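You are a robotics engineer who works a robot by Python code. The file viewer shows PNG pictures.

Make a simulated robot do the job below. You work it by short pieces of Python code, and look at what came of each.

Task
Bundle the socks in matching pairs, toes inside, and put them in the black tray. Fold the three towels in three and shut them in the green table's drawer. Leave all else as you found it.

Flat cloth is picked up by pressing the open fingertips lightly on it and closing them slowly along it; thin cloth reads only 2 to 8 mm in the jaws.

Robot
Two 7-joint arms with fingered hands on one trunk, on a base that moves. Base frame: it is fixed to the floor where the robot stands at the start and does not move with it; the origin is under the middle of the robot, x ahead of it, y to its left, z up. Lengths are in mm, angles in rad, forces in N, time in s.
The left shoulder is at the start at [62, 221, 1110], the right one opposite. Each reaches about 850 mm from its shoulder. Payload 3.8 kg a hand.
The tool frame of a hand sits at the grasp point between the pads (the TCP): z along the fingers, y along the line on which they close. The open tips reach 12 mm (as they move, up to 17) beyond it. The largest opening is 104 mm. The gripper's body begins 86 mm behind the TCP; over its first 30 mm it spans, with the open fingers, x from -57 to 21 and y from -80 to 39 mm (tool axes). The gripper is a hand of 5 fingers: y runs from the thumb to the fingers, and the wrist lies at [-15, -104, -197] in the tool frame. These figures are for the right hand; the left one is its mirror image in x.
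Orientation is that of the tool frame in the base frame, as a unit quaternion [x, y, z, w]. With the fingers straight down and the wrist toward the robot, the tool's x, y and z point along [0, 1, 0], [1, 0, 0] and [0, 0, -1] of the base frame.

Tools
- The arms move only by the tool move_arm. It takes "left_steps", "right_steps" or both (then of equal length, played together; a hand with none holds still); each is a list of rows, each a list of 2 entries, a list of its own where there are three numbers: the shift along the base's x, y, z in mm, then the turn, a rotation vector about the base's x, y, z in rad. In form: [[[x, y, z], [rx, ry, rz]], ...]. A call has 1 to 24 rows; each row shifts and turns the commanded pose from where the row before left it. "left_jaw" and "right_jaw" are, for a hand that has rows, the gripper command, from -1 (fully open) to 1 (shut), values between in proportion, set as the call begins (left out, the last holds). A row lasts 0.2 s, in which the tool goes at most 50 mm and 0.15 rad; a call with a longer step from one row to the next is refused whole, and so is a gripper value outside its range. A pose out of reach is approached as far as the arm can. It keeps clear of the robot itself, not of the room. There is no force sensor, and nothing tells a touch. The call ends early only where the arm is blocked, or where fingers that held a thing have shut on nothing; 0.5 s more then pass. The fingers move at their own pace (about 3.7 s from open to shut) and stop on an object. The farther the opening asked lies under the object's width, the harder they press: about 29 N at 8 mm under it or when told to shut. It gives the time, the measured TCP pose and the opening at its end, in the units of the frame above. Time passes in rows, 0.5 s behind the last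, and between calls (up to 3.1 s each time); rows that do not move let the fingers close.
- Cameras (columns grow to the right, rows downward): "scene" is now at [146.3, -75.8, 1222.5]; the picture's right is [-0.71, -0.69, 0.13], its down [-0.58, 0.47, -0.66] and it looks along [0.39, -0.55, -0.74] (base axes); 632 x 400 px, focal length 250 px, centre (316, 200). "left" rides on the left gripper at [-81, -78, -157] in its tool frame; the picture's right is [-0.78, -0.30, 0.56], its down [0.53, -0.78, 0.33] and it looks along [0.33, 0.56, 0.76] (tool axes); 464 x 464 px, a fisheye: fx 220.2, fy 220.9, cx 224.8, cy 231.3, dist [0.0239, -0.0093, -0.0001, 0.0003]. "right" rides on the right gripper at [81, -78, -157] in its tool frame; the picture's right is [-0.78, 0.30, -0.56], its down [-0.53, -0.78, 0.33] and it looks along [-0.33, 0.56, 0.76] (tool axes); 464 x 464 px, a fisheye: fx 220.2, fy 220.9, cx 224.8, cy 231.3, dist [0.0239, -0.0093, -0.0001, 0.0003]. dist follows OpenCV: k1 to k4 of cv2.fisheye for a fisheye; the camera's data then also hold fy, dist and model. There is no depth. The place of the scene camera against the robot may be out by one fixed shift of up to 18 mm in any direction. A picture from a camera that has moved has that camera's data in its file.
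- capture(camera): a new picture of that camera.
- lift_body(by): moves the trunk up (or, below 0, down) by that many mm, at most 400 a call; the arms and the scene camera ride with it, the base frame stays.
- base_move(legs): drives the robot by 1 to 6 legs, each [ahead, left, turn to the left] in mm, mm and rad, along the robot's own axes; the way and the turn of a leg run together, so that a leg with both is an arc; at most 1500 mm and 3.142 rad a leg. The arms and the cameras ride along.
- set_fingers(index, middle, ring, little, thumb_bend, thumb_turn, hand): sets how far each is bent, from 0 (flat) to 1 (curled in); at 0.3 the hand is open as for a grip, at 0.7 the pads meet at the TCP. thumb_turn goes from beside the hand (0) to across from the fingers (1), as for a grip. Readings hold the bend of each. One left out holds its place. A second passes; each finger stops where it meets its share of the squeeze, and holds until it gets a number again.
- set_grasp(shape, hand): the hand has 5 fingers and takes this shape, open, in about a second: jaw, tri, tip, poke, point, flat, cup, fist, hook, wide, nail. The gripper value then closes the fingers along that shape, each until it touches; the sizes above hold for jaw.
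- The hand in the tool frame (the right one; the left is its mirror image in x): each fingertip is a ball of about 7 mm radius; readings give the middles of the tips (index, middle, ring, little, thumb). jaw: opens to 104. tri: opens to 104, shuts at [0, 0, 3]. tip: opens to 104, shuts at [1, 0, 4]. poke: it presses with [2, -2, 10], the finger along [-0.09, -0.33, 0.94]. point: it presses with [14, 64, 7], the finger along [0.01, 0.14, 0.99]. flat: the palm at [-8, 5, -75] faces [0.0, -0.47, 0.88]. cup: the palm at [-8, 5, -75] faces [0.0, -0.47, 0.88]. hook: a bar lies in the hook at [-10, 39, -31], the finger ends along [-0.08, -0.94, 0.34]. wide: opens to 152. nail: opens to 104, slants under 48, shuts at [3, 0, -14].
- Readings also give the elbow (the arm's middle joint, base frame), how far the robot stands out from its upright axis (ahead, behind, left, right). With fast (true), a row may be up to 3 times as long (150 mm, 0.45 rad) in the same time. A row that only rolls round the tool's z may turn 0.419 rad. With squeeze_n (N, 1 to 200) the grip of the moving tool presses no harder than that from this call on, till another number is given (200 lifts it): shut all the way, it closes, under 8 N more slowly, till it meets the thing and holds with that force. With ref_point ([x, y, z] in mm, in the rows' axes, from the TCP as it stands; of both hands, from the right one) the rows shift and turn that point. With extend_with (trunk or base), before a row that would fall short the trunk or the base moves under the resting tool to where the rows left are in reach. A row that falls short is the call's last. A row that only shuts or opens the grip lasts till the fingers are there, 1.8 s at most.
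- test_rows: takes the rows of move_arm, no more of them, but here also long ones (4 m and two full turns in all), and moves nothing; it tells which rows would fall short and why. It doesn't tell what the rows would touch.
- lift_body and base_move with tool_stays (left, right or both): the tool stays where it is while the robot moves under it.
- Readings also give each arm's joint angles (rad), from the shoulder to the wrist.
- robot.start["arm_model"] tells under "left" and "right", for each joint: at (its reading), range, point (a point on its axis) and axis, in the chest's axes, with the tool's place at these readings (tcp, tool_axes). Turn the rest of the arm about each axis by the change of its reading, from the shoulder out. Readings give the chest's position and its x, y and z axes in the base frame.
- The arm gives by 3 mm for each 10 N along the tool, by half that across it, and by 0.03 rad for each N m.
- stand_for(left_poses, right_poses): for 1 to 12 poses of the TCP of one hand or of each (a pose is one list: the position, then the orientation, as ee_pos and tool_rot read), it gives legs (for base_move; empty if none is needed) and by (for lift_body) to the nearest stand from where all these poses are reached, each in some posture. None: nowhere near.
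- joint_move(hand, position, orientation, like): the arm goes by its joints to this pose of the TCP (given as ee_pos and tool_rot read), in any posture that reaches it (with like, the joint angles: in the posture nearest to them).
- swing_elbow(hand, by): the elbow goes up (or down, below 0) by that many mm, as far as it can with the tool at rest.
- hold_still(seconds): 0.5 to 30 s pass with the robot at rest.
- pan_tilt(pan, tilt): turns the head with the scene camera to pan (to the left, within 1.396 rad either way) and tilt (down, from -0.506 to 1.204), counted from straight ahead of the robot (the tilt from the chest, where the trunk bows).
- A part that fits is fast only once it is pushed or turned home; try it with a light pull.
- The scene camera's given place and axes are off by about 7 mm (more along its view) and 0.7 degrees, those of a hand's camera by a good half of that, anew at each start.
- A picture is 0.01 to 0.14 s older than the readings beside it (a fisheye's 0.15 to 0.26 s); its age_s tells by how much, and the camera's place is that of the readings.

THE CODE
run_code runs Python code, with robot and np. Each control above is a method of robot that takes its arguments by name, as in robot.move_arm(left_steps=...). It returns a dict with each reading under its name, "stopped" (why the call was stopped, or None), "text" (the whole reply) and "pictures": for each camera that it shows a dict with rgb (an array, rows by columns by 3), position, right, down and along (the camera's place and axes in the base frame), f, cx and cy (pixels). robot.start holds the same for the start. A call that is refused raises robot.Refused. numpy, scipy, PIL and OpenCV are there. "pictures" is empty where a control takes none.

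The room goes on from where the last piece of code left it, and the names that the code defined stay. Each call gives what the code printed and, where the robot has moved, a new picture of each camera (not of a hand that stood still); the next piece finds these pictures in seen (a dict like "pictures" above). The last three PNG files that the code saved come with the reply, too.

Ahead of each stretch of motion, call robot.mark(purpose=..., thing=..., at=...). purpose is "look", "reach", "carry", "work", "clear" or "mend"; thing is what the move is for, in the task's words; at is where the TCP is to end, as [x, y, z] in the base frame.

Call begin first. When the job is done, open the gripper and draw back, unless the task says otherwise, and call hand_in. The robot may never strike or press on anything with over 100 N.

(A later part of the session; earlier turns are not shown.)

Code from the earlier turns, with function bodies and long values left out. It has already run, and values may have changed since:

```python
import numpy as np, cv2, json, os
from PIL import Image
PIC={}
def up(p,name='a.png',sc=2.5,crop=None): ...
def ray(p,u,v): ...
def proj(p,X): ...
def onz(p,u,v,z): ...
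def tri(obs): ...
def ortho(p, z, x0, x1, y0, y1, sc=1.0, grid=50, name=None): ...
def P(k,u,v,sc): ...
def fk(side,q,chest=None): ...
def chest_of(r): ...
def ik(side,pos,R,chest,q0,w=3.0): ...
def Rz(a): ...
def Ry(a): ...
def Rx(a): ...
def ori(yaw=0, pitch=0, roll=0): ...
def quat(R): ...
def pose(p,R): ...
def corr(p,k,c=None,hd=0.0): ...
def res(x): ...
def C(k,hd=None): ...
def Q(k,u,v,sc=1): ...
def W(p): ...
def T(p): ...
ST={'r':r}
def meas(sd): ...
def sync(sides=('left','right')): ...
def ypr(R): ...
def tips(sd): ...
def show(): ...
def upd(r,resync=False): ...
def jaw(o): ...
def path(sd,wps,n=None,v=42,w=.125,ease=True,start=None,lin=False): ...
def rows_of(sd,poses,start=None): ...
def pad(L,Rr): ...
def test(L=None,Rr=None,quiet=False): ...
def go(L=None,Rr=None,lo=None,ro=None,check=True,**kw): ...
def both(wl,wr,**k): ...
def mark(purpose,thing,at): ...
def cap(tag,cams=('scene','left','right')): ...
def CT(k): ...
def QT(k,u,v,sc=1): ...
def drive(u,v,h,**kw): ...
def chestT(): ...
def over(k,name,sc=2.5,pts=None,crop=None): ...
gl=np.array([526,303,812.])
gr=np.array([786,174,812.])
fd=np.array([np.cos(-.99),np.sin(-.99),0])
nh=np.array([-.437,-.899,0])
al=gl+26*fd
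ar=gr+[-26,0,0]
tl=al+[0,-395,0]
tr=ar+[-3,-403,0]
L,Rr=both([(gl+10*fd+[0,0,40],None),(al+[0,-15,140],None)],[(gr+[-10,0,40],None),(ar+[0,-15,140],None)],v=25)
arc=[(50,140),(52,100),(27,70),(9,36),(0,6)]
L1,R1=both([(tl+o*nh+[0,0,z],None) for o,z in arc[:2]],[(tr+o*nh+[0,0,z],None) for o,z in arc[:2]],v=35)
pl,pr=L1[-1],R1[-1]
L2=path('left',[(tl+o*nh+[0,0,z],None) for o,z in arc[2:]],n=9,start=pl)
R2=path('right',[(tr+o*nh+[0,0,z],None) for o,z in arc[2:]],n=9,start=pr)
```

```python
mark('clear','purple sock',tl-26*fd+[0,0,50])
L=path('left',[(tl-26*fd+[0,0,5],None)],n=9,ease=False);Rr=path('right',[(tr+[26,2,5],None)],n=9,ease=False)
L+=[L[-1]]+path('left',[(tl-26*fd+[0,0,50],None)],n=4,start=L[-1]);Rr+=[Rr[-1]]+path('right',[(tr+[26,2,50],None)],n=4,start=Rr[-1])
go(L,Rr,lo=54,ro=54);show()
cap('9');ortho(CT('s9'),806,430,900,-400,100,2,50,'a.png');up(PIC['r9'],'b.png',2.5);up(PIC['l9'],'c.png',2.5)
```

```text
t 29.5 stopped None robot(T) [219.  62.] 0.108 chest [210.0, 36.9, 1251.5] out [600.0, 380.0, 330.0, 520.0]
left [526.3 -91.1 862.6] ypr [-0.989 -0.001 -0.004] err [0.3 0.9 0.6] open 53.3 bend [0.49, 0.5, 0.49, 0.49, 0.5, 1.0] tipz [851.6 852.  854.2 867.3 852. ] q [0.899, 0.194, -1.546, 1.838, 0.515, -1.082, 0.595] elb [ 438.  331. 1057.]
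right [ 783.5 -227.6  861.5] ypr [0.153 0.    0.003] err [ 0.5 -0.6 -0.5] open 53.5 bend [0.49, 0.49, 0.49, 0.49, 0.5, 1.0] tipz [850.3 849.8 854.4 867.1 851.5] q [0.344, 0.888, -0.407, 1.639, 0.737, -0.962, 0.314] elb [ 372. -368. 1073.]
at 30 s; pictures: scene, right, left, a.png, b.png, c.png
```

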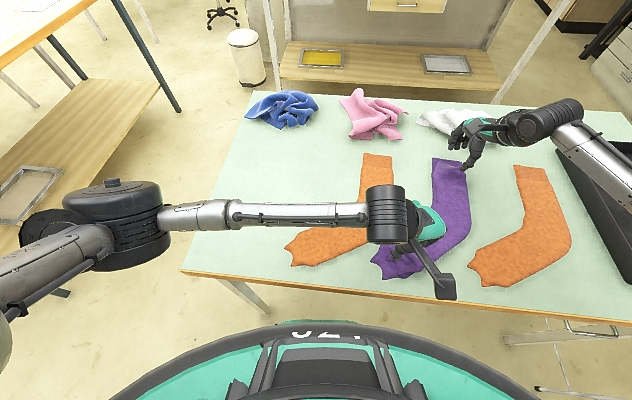

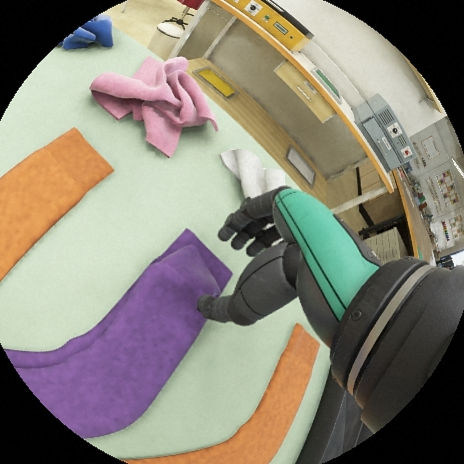

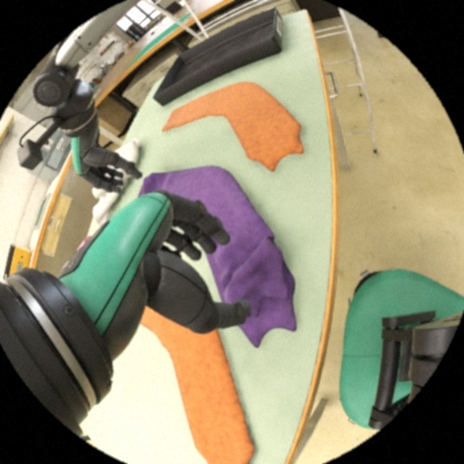

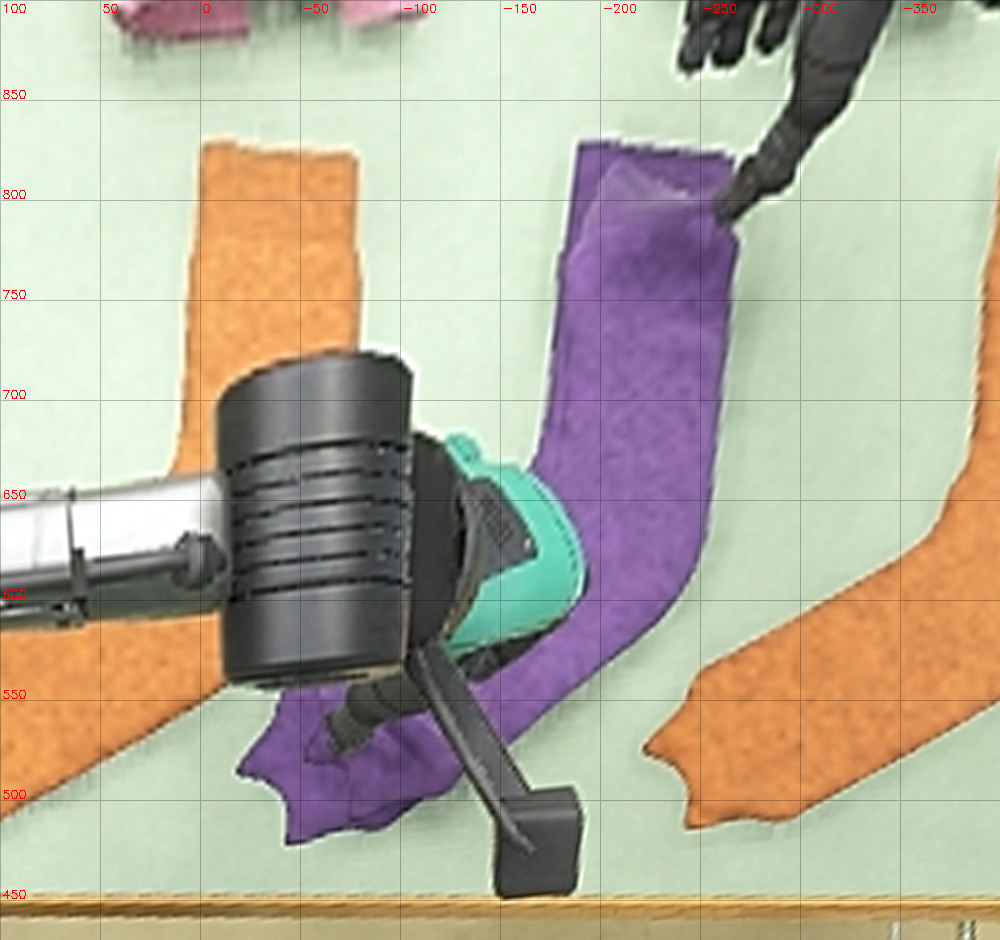

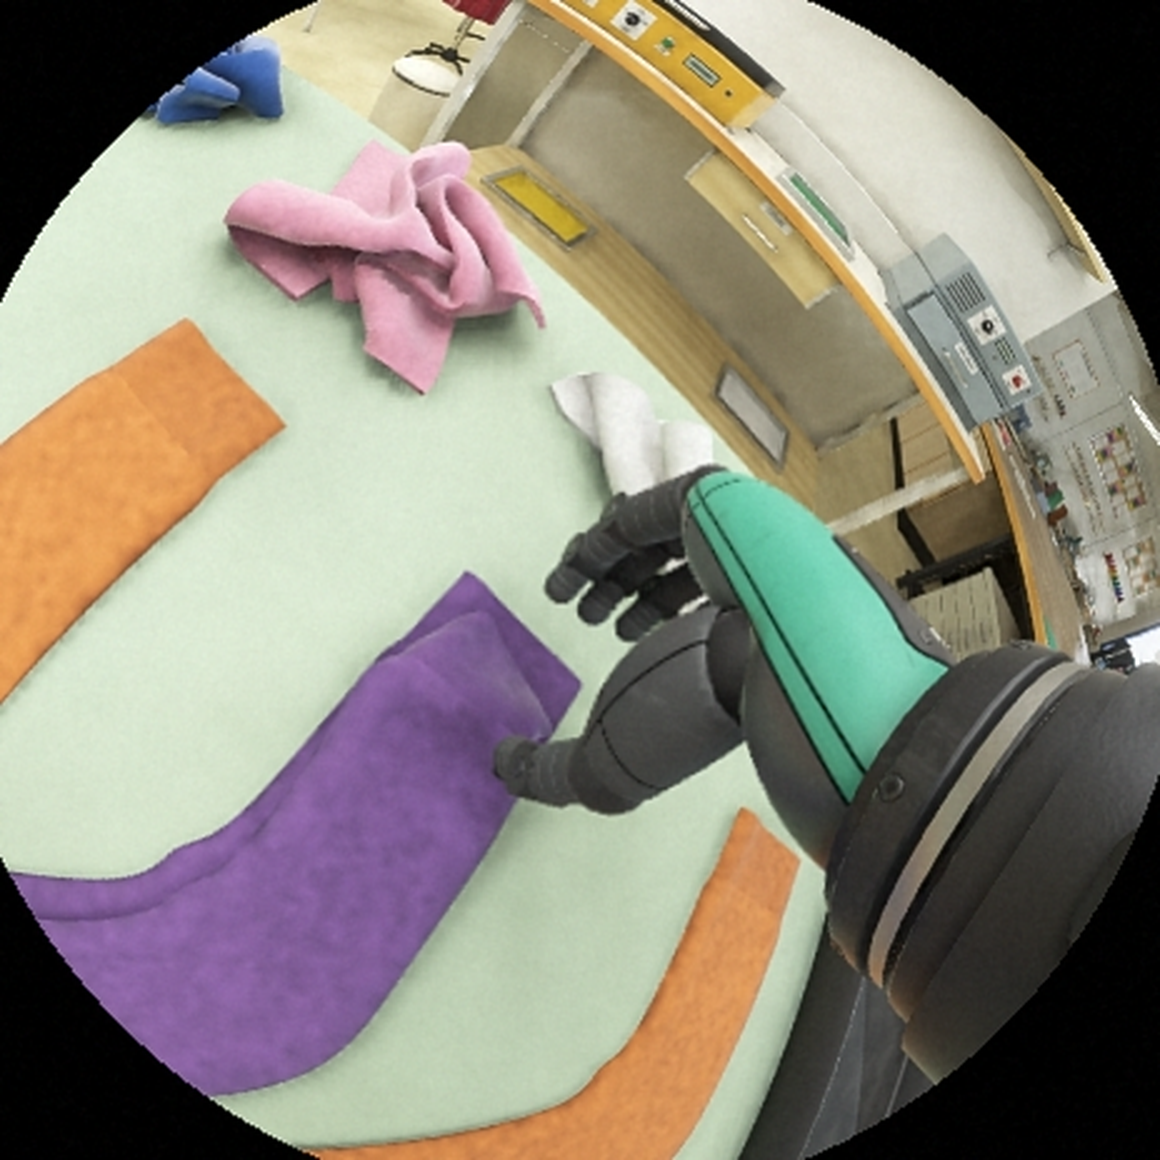

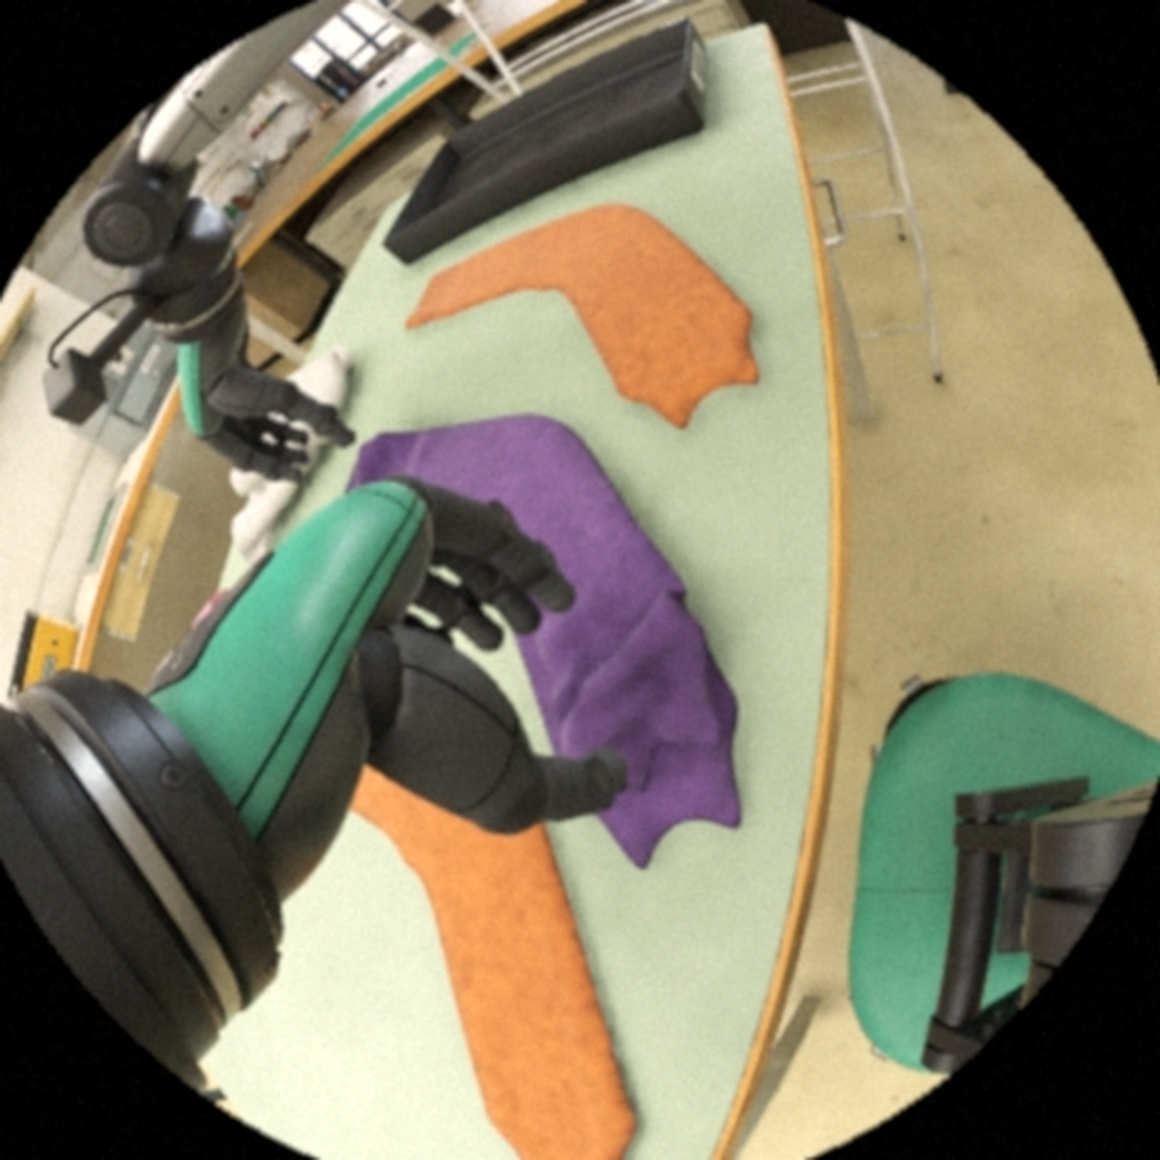

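```python
def enh(im,g=1.0):
    lab=cv2.cvtColor(im,cv2.COLOR_RGB2LAB);lab[...,0]=cv2.createCLAHE(3.0,(4,4)).apply(lab[...,0]);return cv2.cvtColor(lab,cv2.COLOR_LAB2RGB)
def top(ks,z,x0,x1,y0,y1,sc,name,grid=25,e=True,pts=None):
    ims=[]
    for k in ks:
        c=CT(k)
        if e: c['rgb']=enh(np.ascontiguousarray(c['rgb']))
        im=ortho(c,z,x0,x1,y0,y1,sc,grid)
        for p in (pts if pts is not None else []): cv2.circle(im,(int((y1-p[1])*sc),int((x1-p[0])*sc)),4,(255,0,0),-1)
        ims.append(im)
    Image.fromarray(np.hstack(ims)).save(name)
top(['l9','s9'],808,450,680,-240,0,3.2,'a.png')
```

```text
at 30 s; pictures: a.png
```

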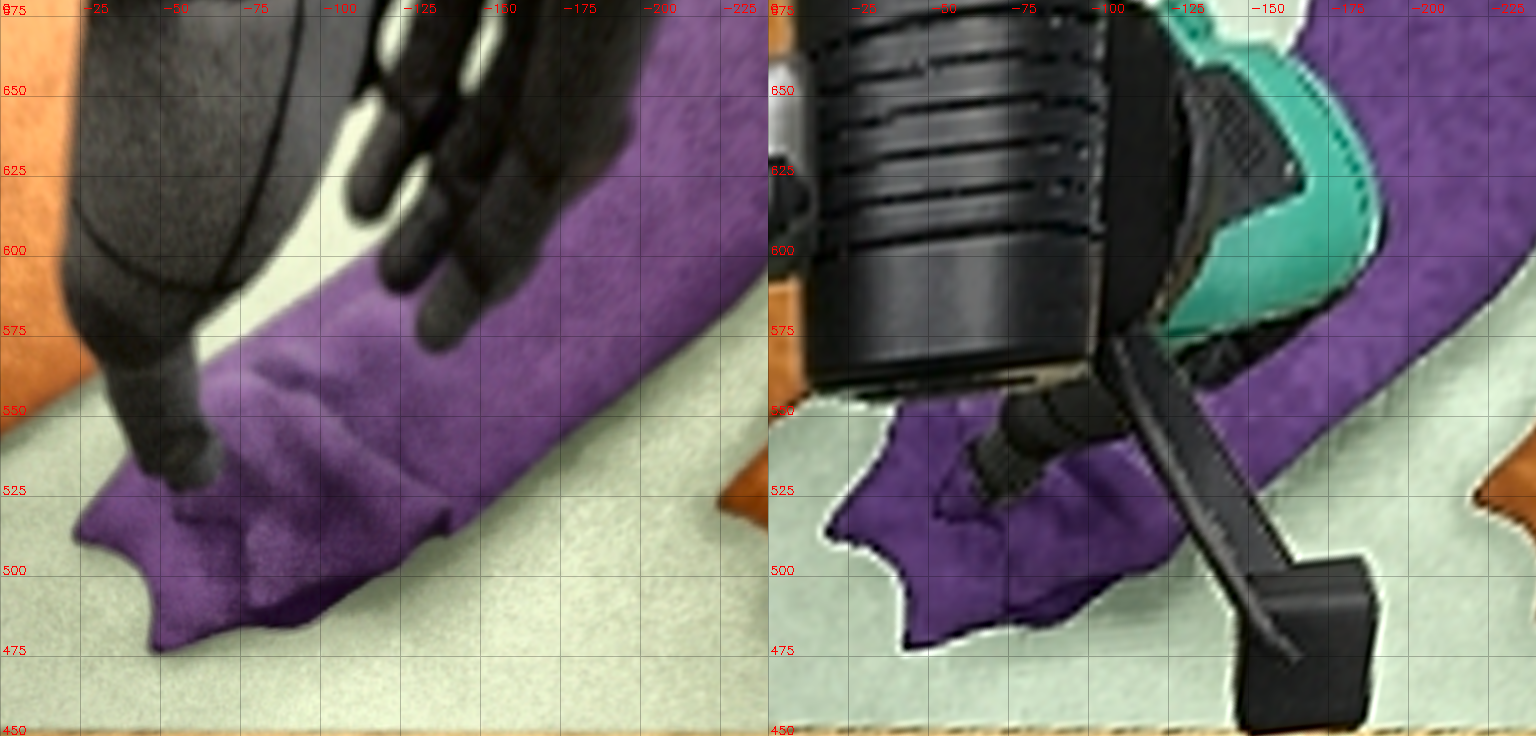

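```python
t0=np.array([499,-42,0.]);yw=-0.93;fd=np.array([np.cos(yw),np.sin(yw),0])
def S(s_,z): return t0+s_*fd+[0,0,z]
mark('reach','purple socks, toes',S(41,814.5))
L=path('left',[(S(41,835),ori(yw,.07)),(S(41,814.5),None)],v=14)
Rr=path('right',[([770,-340,915],ori(.15))],n=len(L))
go(L,Rr,lo=54);show()
L=path('left',[(S(67,815),ori(yw,.05))],n=10,ease=False);L+=[L[-1]]
go(L,lo=0);show();print(ST['r']['left_fingertips'])
cap('10',('left','scene'));over('l10','a.png',4,crop=(130,150,350,370))
```

```text
t 31.1 stopped None robot(T) [219.  62.] 0.108 chest [209.6, 37.0, 1251.4] out [570.0, 380.0, 330.0, 550.0]
left [523.  -74.6 817.3] ypr [-0.932  0.066 -0.002] err [-0.5  0.2  2.8] open 53.8 bend [0.49, 0.5, 0.49, 0.49, 0.5, 1.0] tipz [808.6 809.  811.2 824.4 804.4] q [0.787, 0.274, -1.58, 1.826, 0.321, -0.951, 0.668] elb [ 410.  352. 1036.]
right [ 770.  -340.1  915. ] ypr [ 0.153  0.003 -0.   ] err [-0.  -0.1  0. ] open 53.5 bend [0.49, 0.49, 0.49, 0.49, 0.5, 1.0] tipz [903.9 903.4 908.1 920.8 904.9] q [0.209, 1.148, -0.211, 1.602, 1.105, -0.904, 0.08] elb [ 343. -416. 1131.]
t 33.8 stopped None robot(T) [219.  62.] 0.108 chest [210.0, 36.9, 1251.4] out [570.0, 380.0, 330.0, 550.0]
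left [538.3 -95.5 818.1] ypr [-0.933  0.053 -0.002] err [-0.7  0.2  3.1] open 0.0 bend [0.7, 0.71, 0.72, 0.71, 0.7, 1.0] tipz [807.  806.9 810.8 823.6 806.4] q [0.808, 0.187, -1.566, 1.726, 0.368, -0.956, 0.639] elb [ 420.  327. 1038.]
right [ 770.3 -340.2  915. ] ypr [ 0.153  0.003 -0.   ] err [ 0.3 -0.2  0. ] open 53.5 bend [0.49, 0.49, 0.49, 0.49, 0.5, 1.0] tipz [903.9 903.4 908.1 920.8 904.9] q [0.211, 1.148, -0.213, 1.602, 1.105, -0.906, 0.082] elb [ 343. -416. 1131.]
[[-5.5, 2.6, 4.3], [10.7, 3.3, 4.4], [28.8, -0.3, 0.2], [43.0, 2.0, -12.5], [0.8, -13.2, 4.0]]
at 34 s; pictures: scene, right, left, a.png
```

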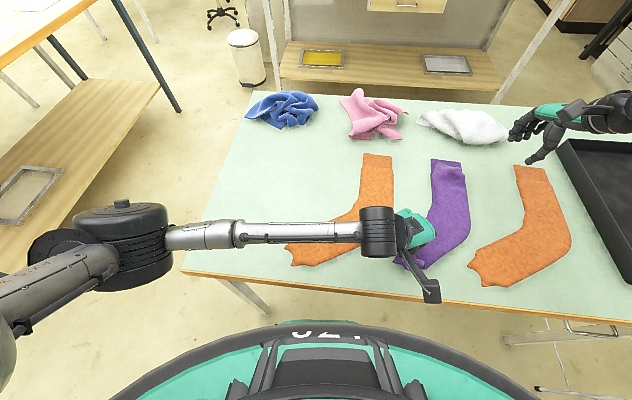

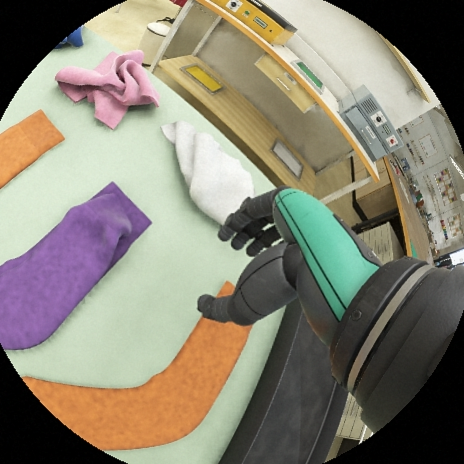

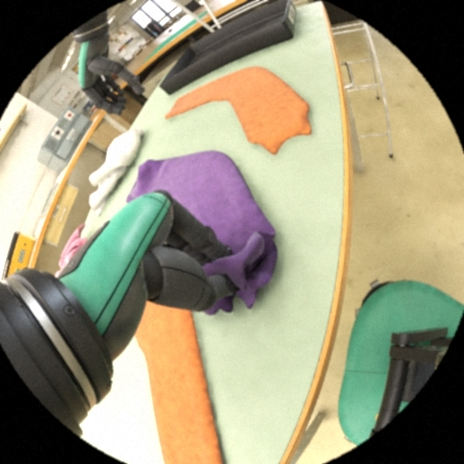

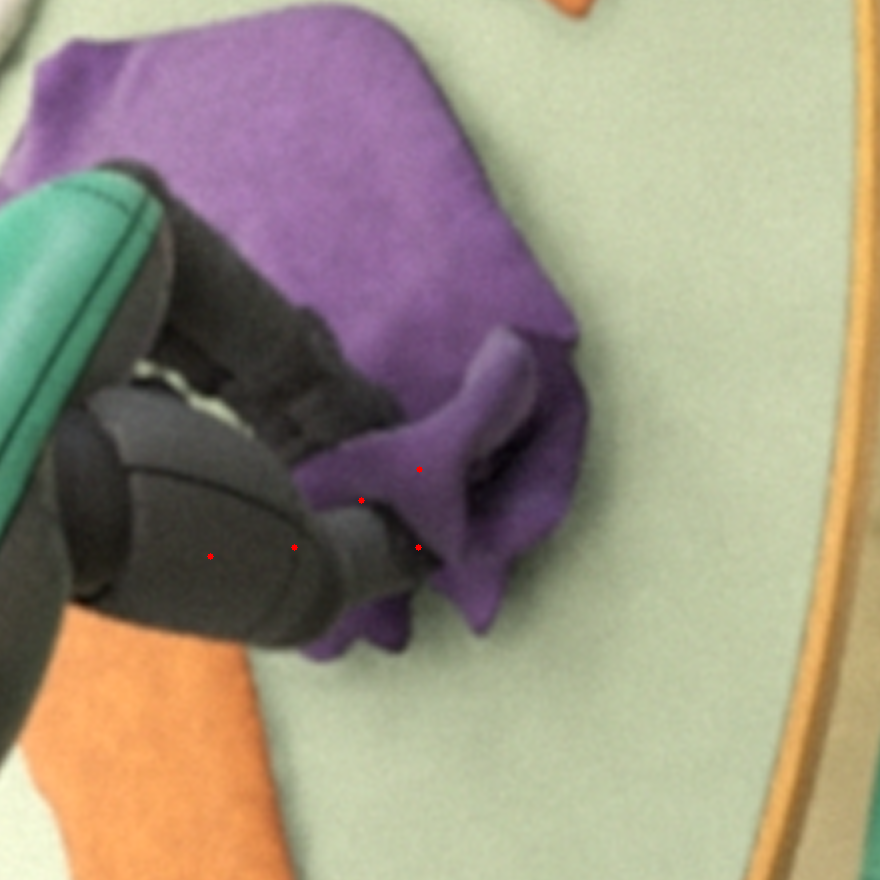

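```python
mark('work','purple socks, fold toes in',S(140,836))
L=path('left',[(S(72,835),ori(yw,0)),(S(95,857),ori(yw,-.2)),(S(125,851),ori(yw,-.42)),(S(140,836),ori(yw,-.55))],v=16,w=.09)
print(len(L));go(L);show()
cap('11',('left','scene'));over('l11','a.png',4,crop=(130,150,350,370))
```

```text
9
test: {'left hand would fall short': "row 8, 9 (row 8: the arm would meet the robot's body; short by 8.0 mm and 0.052 rad; no clear posture reaches the last pose from here; it does with the base 0.0 mm ahead and -100.0 to the left; it does with the tool turned by [-0.07, -0.227, -0.105] rad about the base axes; with extend_with the robot looks for a place from which the rows are in reach)"}
Traceback (most recent call last):
  File "code21", line 4, in <module>
    print(len(L));go(L);show()
                  ~~^^^
  File "code10", line 66, in go
    test(L,Rr);raise RuntimeError('not reachable')
               ^^^^^^^^^^^^^^^^^^^^^^^^^^^^^^^^^^^
RuntimeError: not reachable
at 34 s; pictures: scene
```

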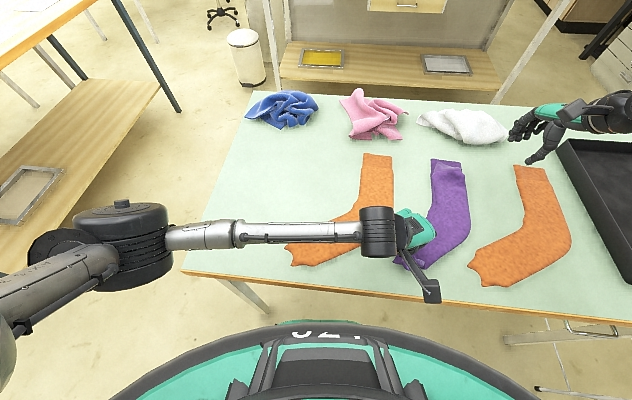

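```python
mark('work','purple socks, fold toes in',S(67,818))
r=drive(222,-160,0.08,tool_stays='both');show()
L=path('left',[(S(72,835),ori(yw,0)),(S(95,857),ori(yw,-.2)),(S(125,851),ori(yw,-.42)),(S(140,836),ori(yw,-.55))],v=16,w=.09)
mark('work','purple socks, fold toes in',S(140,836))
go(L);show()
cap('11');over('l11','a.png',4,crop=(130,150,350,370));up(PIC['r11'],'b.png',2.5)
```

```text
t 39.4 stopped None robot(T) [ 220. -167.] 0.079 chest [187.0, -188.0, 1251.8] out [600.0, 380.0, 500.0, 480.0]
left [540.  -99.8 817.6] ypr [-0.929  0.054  0.006] err [0. 0. 0.] open 0.0 bend [0.69, 0.71, 0.72, 0.71, 0.7, 1.0] tipz [805.5 806.2 810.6 823.4 806.6] q [0.857, 0.942, -1.576, 2.126, 0.538, -0.649, 0.463] elb [ 353.  283. 1115.]
right [ 771.6 -344.4  915.5] ypr [ 0.153 -0.     0.   ] err [0. 0. 0.] open 53.5 bend [0.49, 0.49, 0.49, 0.49, 0.5, 1.0] tipz [904.3 903.8 908.5 921.2 905.5] q [0.515, 0.709, -0.545, 1.803, 0.539, -1.241, 0.518] elb [ 401. -555. 1054.]
t 41.7 stopped None robot(T) [ 220. -167.] 0.079 chest [187.5, -188.2, 1251.5] out [600.0, 380.0, 350.0, 480.0]
left [ 582.4 -154.6  836. ] ypr [-0.936 -0.553 -0.004] err [-0.3 -0.4 -0. ] open 0.0 bend [0.69, 0.71, 0.72, 0.72, 0.7, 1.0] tipz [823.3 824.3 828.9 838.4 830.9] q [1.154, 0.33, -1.597, 1.618, 1.091, -1.332, 0.325] elb [ 477.  141. 1121.]
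right [ 771.9 -344.5  915.5] ypr [ 0.153 -0.     0.   ] err [ 0.3 -0.2  0. ] open 53.5 bend [0.49, 0.49, 0.49, 0.49, 0.5, 1.0] tipz [904.3 903.8 908.5 921.2 905.5] q [0.515, 0.71, -0.545, 1.805, 0.541, -1.243, 0.518] elb [ 401. -555. 1054.]
at 42 s; pictures: scene, right, left, a.png, b.png
```

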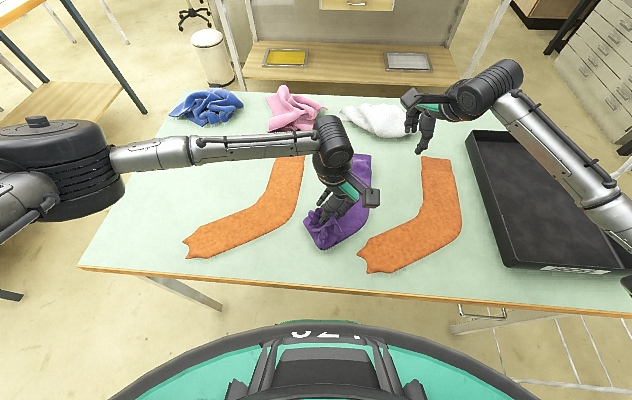

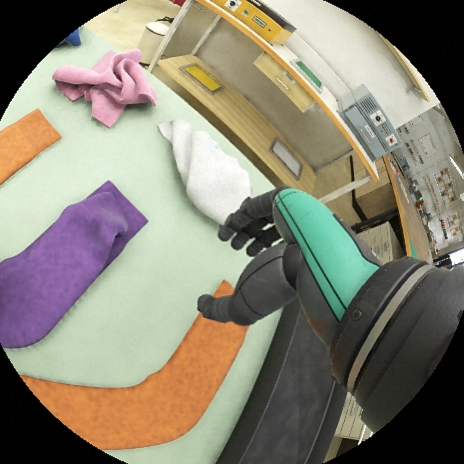

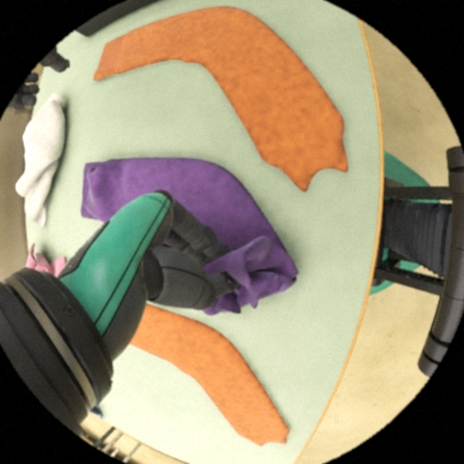

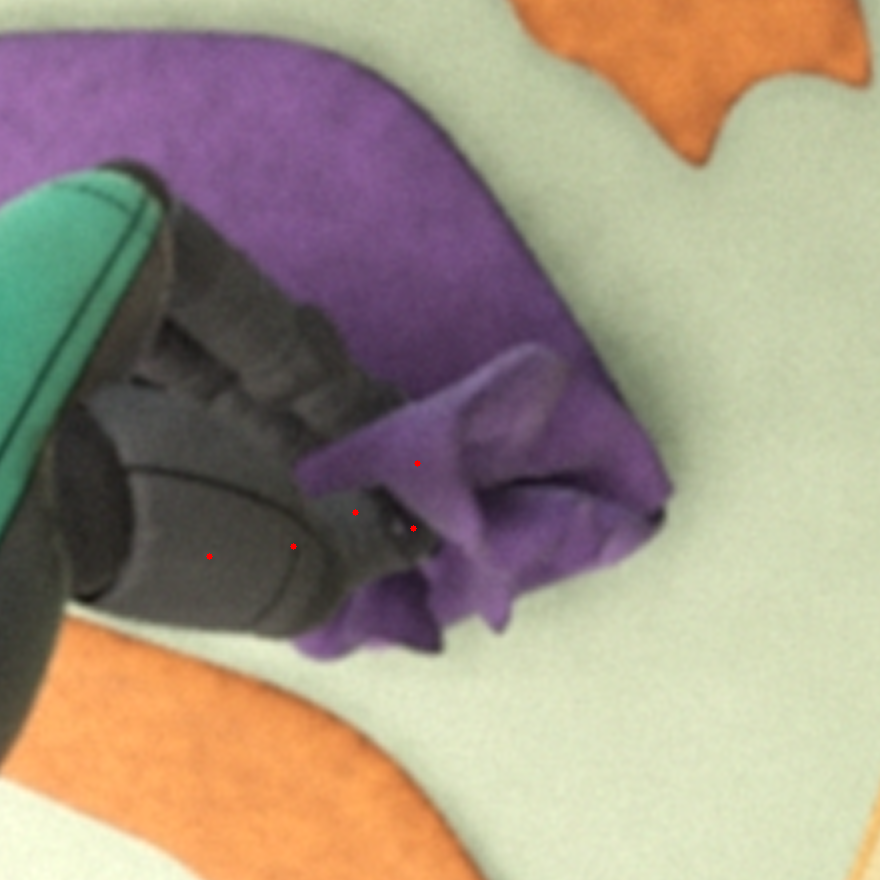

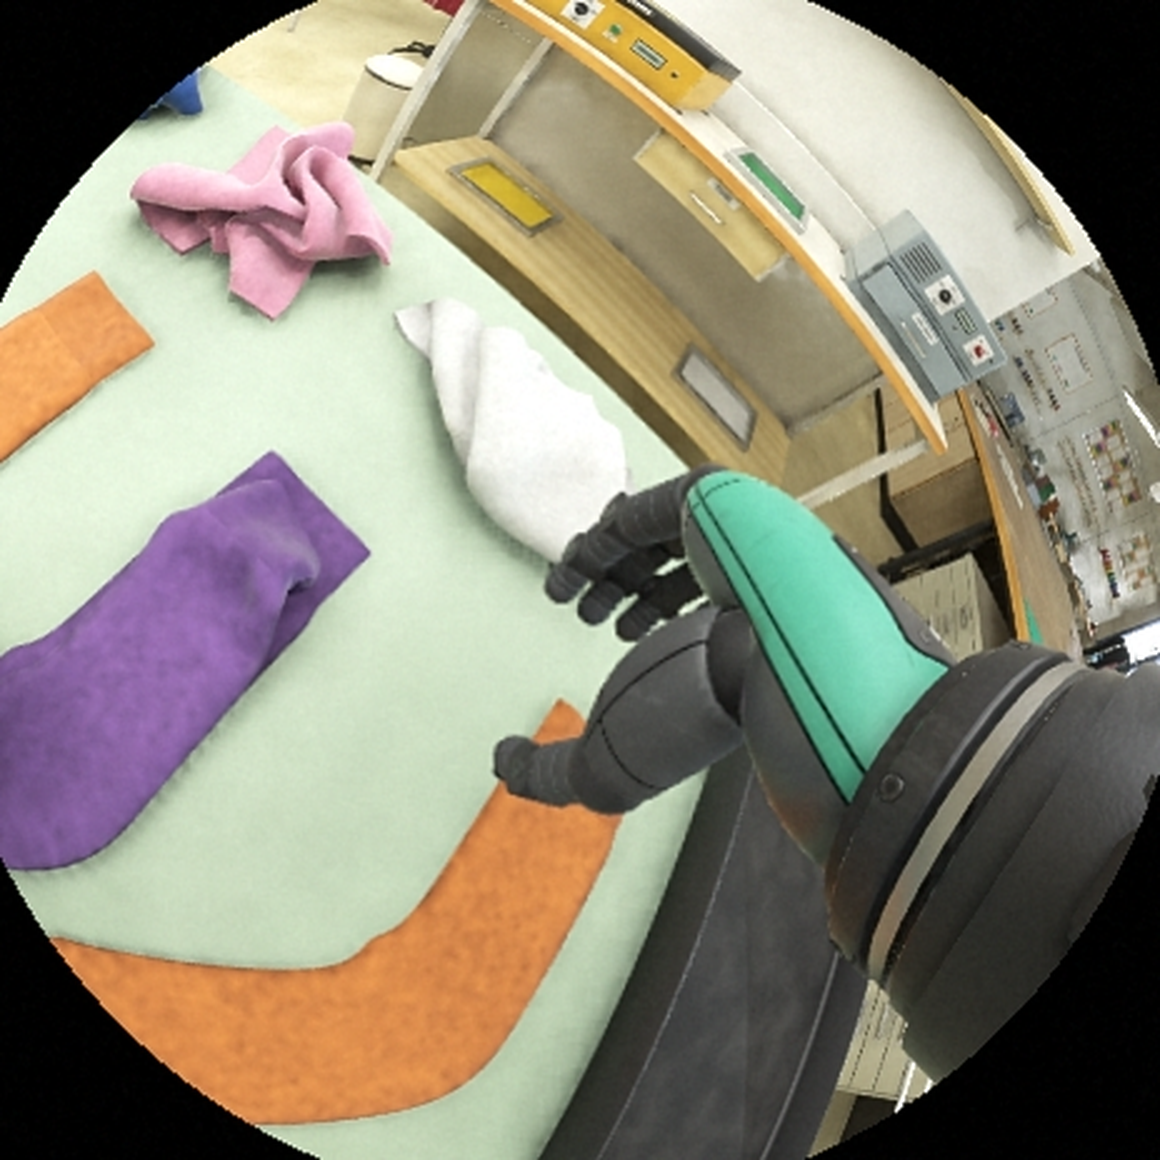

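```python
mark('clear','purple socks',S(150,900))
L=path('left',[(S(150,836),ori(yw,-.55))],n=4,ease=False)
L+=path('left',[(S(175,858),ori(yw,-.5)),(S(150,900),ori(yw,-.2))],v=14,w=.08,start=L[-1])
go(L,lo=30);show()
cap('12');over('l12','a.png',4,crop=(130,130,350,350));top(['s12','l12'],815,480,860,-290,-40,2.6,'b.png')
```

```text
t 44.5 stopped None robot(T) [ 220. -167.] 0.079 chest [187.4, -188.1, 1251.5] out [600.0, 380.0, 410.0, 480.0]
left [ 588.6 -162.2  900.1] ypr [-0.932 -0.203  0.002] err [-0.   0.   0.1] open 29.3 bend [0.58, 0.58, 0.58, 0.59, 0.59, 1.0] tipz [884.5 884.4 888.3 899.7 895. ] q [1.14, 0.572, -1.485, 1.965, 0.958, -1.148, 0.408] elb [ 450.  206. 1131.]
right [ 771.8 -344.6  915.4] ypr [ 0.153 -0.     0.   ] err [ 0.1 -0.3 -0.1] open 53.5 bend [0.49, 0.49, 0.49, 0.49, 0.5, 1.0] tipz [904.2 903.7 908.4 921.1 905.4] q [0.515, 0.71, -0.545, 1.803, 0.541, -1.243, 0.518] elb [ 401. -555. 1054.]
at 45 s; pictures: scene, left, a.png, b.png
```

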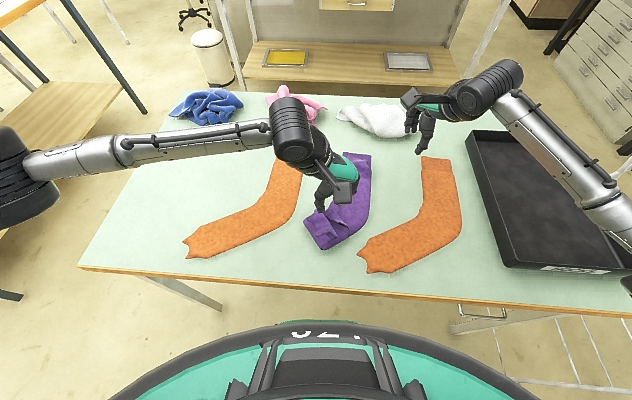

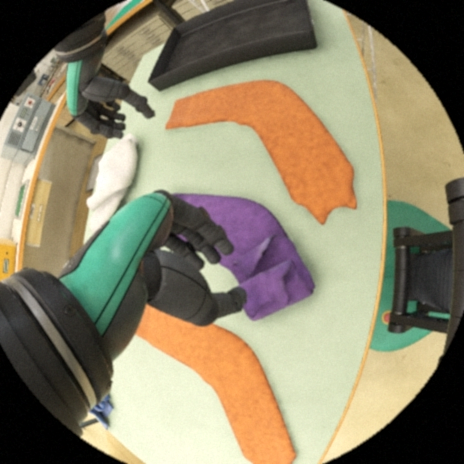

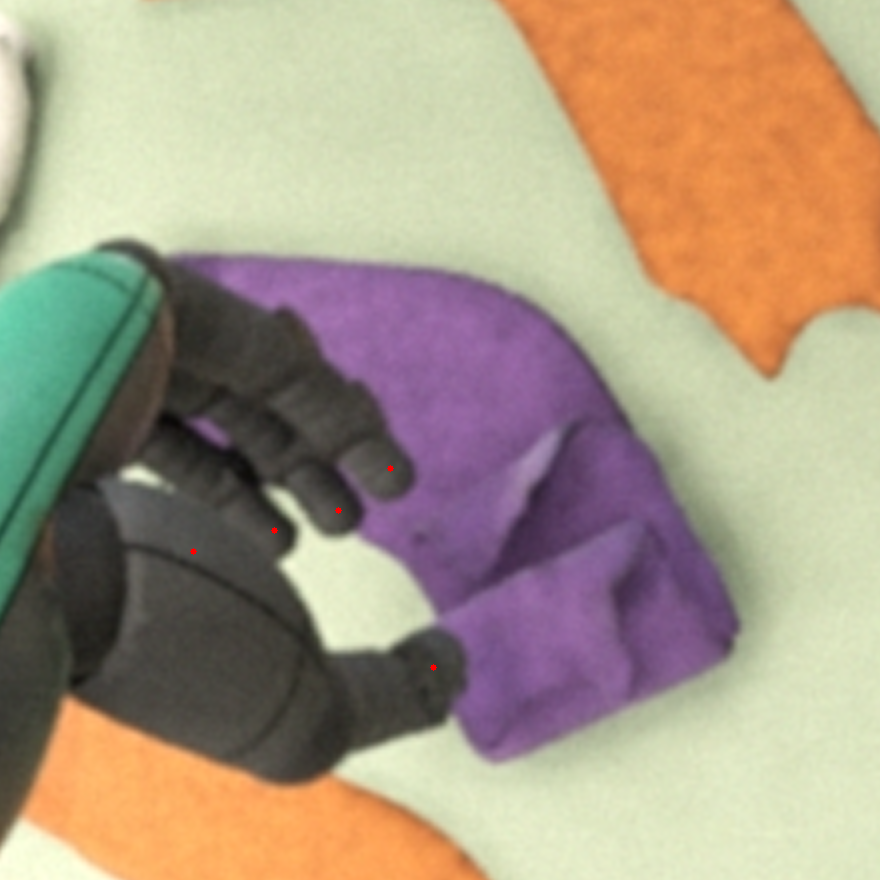

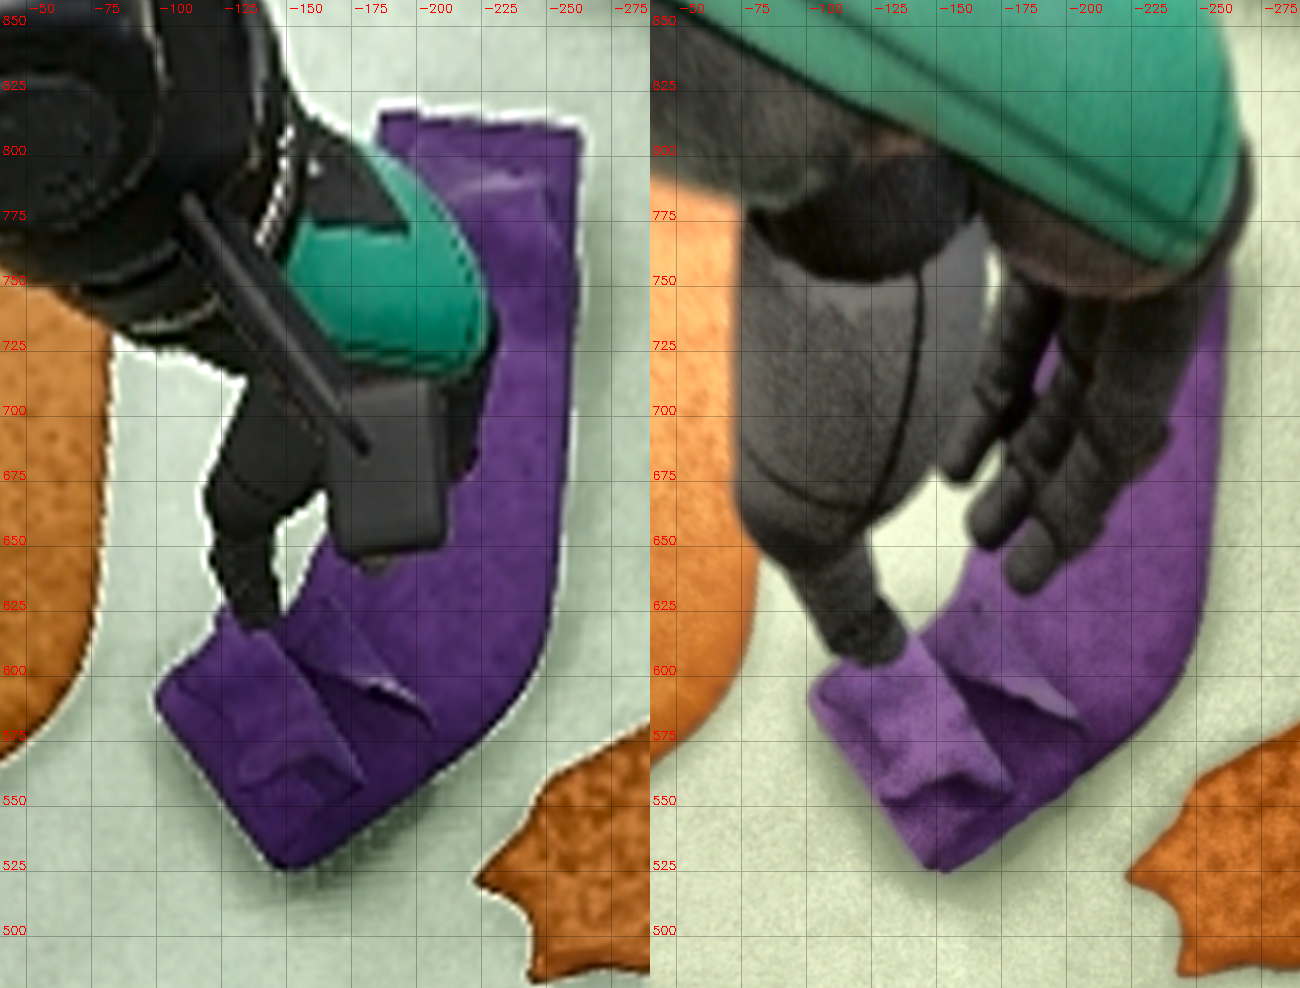

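```python
def tipspose(th,fi,roll=0):
    """th, fi: bottom points of thumb and finger tips -> (tcp,R,opening)"""
    th=np.array(th,float)+[0,0,7];fi=np.array(fi,float)+[0,0,7];d=fi-th
    R=ori(np.arctan2(d[1],d[0]),np.arctan2(d[2],np.hypot(d[0],d[1])),roll)
    return (th+fi)/2-3.5*R[:,2],R,np.linalg.norm(d)-14
t0=np.array([559,-124.5,0.])-100*fd
p,R,o=tipspose(S(86,801.5),S(138,816));print(p,ypr(R),o)
mark('reach','purple socks, packet',p)
L=path('left',[(p+[0,0,40],R),(p,R)],v=18,w=.1)
go(L,lo=o);show()
cap('13',('left',));over('l13','a.png',4,crop=(130,150,350,370))
pe=S(131,820)
L=path('left',[(pe,R)],n=8,ease=False);L+=[L[-1]]
go(L,lo=0);show();print(ST['r']['left_fingertips'])
cap('14',('left',));over('l14','b.png',4,crop=(130,150,350,370))
```

```text
[ 565.61198588 -133.36583883  819.12138217] [-0.93        0.27193842  0.        ] 39.983793864455315
t 46.7 stopped None robot(T) [ 220. -167.] 0.081 chest [186.5, -187.8, 1250.8] out [600.0, 380.0, 500.0, 480.0]
left [ 565.4 -133.2  822. ] ypr [-0.932  0.27  -0.002] err [-0.2  0.2  2.9] open 38.4 bend [0.55, 0.55, 0.55, 0.55, 0.55, 1.0] tipz [817.9 818.6 822.5 834.2 804.7] q [0.73, 0.901, -1.48, 2.046, 0.356, -0.431, 0.534] elb [ 342.  275. 1092.]
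right [ 771.2 -344.1  916. ] ypr [ 0.153 -0.     0.   ] err [-0.4  0.3  0.5] open 53.5 bend [0.49, 0.49, 0.49, 0.49, 0.5, 1.0] tipz [904.8 904.3 909.  921.7 906. ] q [0.515, 0.71, -0.543, 1.805, 0.541, -1.243, 0.518] elb [ 401. -555. 1054.]
t 49.0 stopped None robot(T) [ 220. -167.] 0.081 chest [187.1, -188.1, 1251.0] out [600.0, 380.0, 480.0, 480.0]
left [ 578.1 -148.6  821.7] ypr [-0.932  0.272 -0.002] err [0.6 0.7 1.7] open 0.0 bend [0.7, 0.7, 0.71, 0.72, 0.68, 1.0] tipz [812.  810.9 814.  827.4 807. ] q [0.75, 0.838, -1.478, 2.002, 0.375, -0.452, 0.527] elb [ 355.  263. 1085.]
right [ 771.6 -344.5  915.5] ypr [ 0.153 -0.     0.   ] err [ 0.  -0.1  0. ] open 53.5 bend [0.49, 0.49, 0.49, 0.49, 0.5, 1.0] tipz [904.3 903.8 908.5 921.2 905.5] q [0.515, 0.71, -0.545, 1.805, 0.541, -1.243, 0.518] elb [ 401. -555. 1054.]
[[-6.8, 4.8, 4.2], [10.5, 5.0, 5.3], [27.8, 1.3, 1.0], [43.0, 1.7, -12.8], [0.4, -14.2, 4.0]]
at 50 s; pictures: scene, left, a.png, b.png
```

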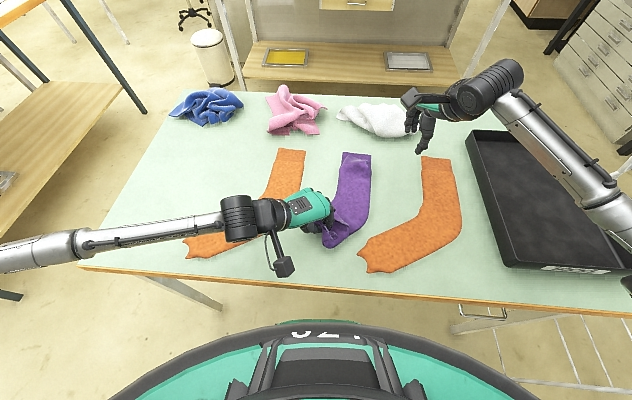

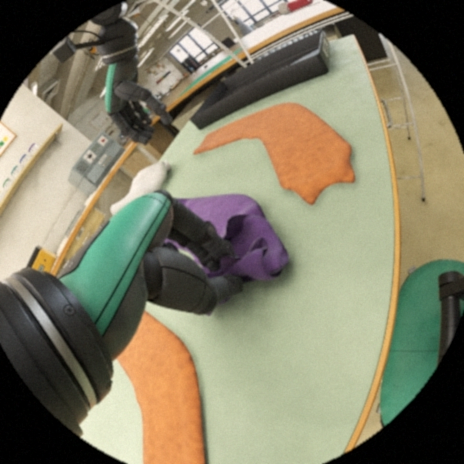

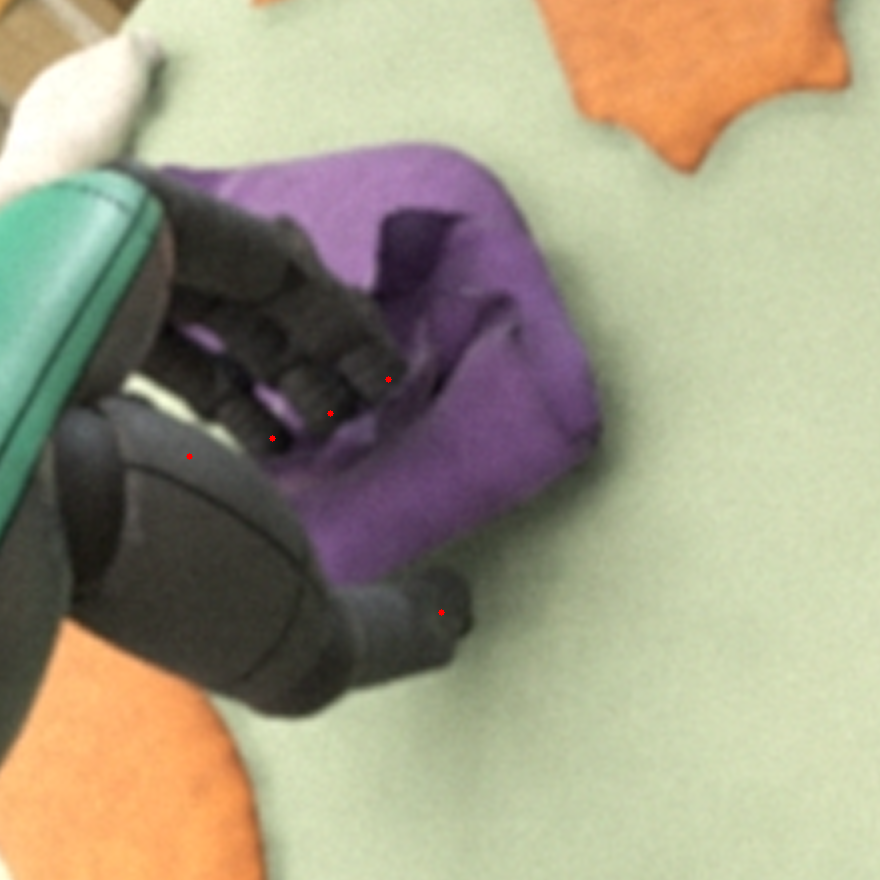

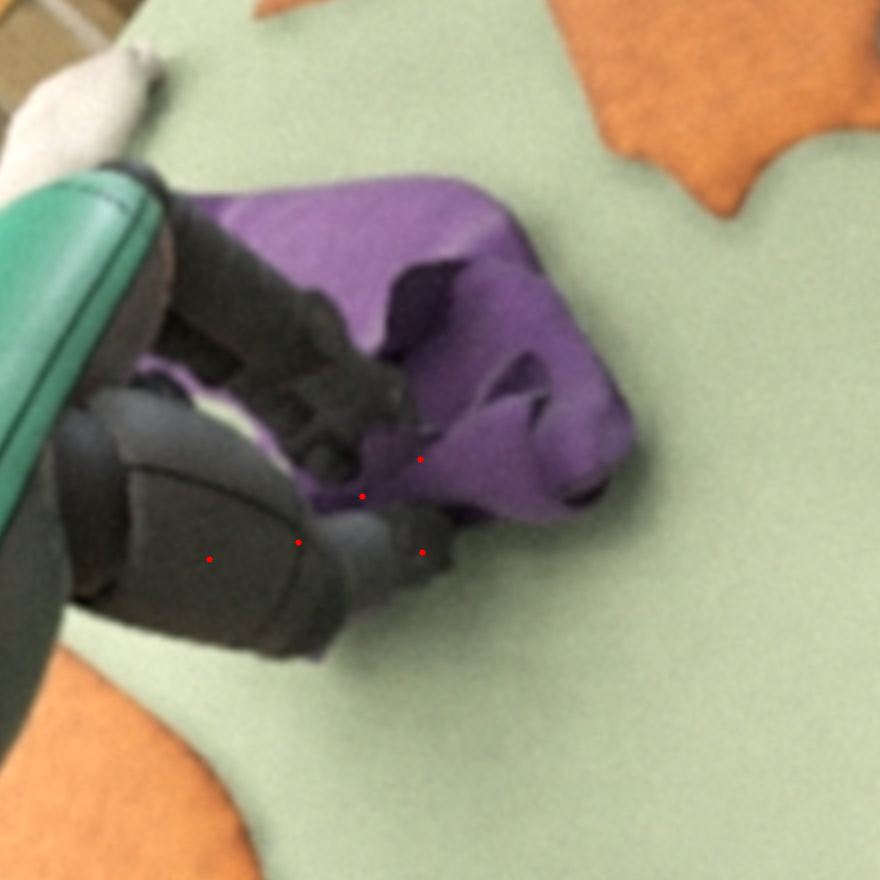

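```python
mark('work','purple socks, second turn',[662,-208,843])
L=path('left',[([586,-160,846],ori(-.85,.12)),([616,-190,870],ori(-.55,-.15)),([648,-205,862],ori(-.25,-.42)),([664,-208,844],ori(-.15,-.6))],v=16,w=.11)
print(len(L));go(L);show()
cap('15');over('l15','a.png',4,crop=(130,150,350,370));up(PIC['s15'],'b.png',6,crop=(270,120,420,270))
```

```text
13
t 52.6 stopped None robot(T) [ 220. -167.] 0.081 chest [187.3, -188.6, 1251.8] out [600.0, 380.0, 350.0, 480.0]
left [ 664.6 -207.6  844.4] ypr [-0.153 -0.601  0.001] err [0.6 0.4 0.4] open 0.0 bend [0.7, 0.7, 0.71, 0.72, 0.68, 1.0] tipz [831.1 831.9 835.9 847.  842.2] q [1.044, 0.024, -1.285, 1.11, 0.909, -1.497, 0.785] elb [ 479.   53. 1098.]
right [ 772.  -344.7  915.3] ypr [ 0.153 -0.     0.   ] err [ 0.3 -0.4 -0.2] open 53.5 bend [0.49, 0.49, 0.49, 0.49, 0.5, 1.0] tipz [904.1 903.6 908.3 921.  905.3] q [0.513, 0.71, -0.545, 1.803, 0.539, -1.241, 0.518] elb [ 401. -555. 1055.]
at 53 s; pictures: scene, left, a.png, b.png
```

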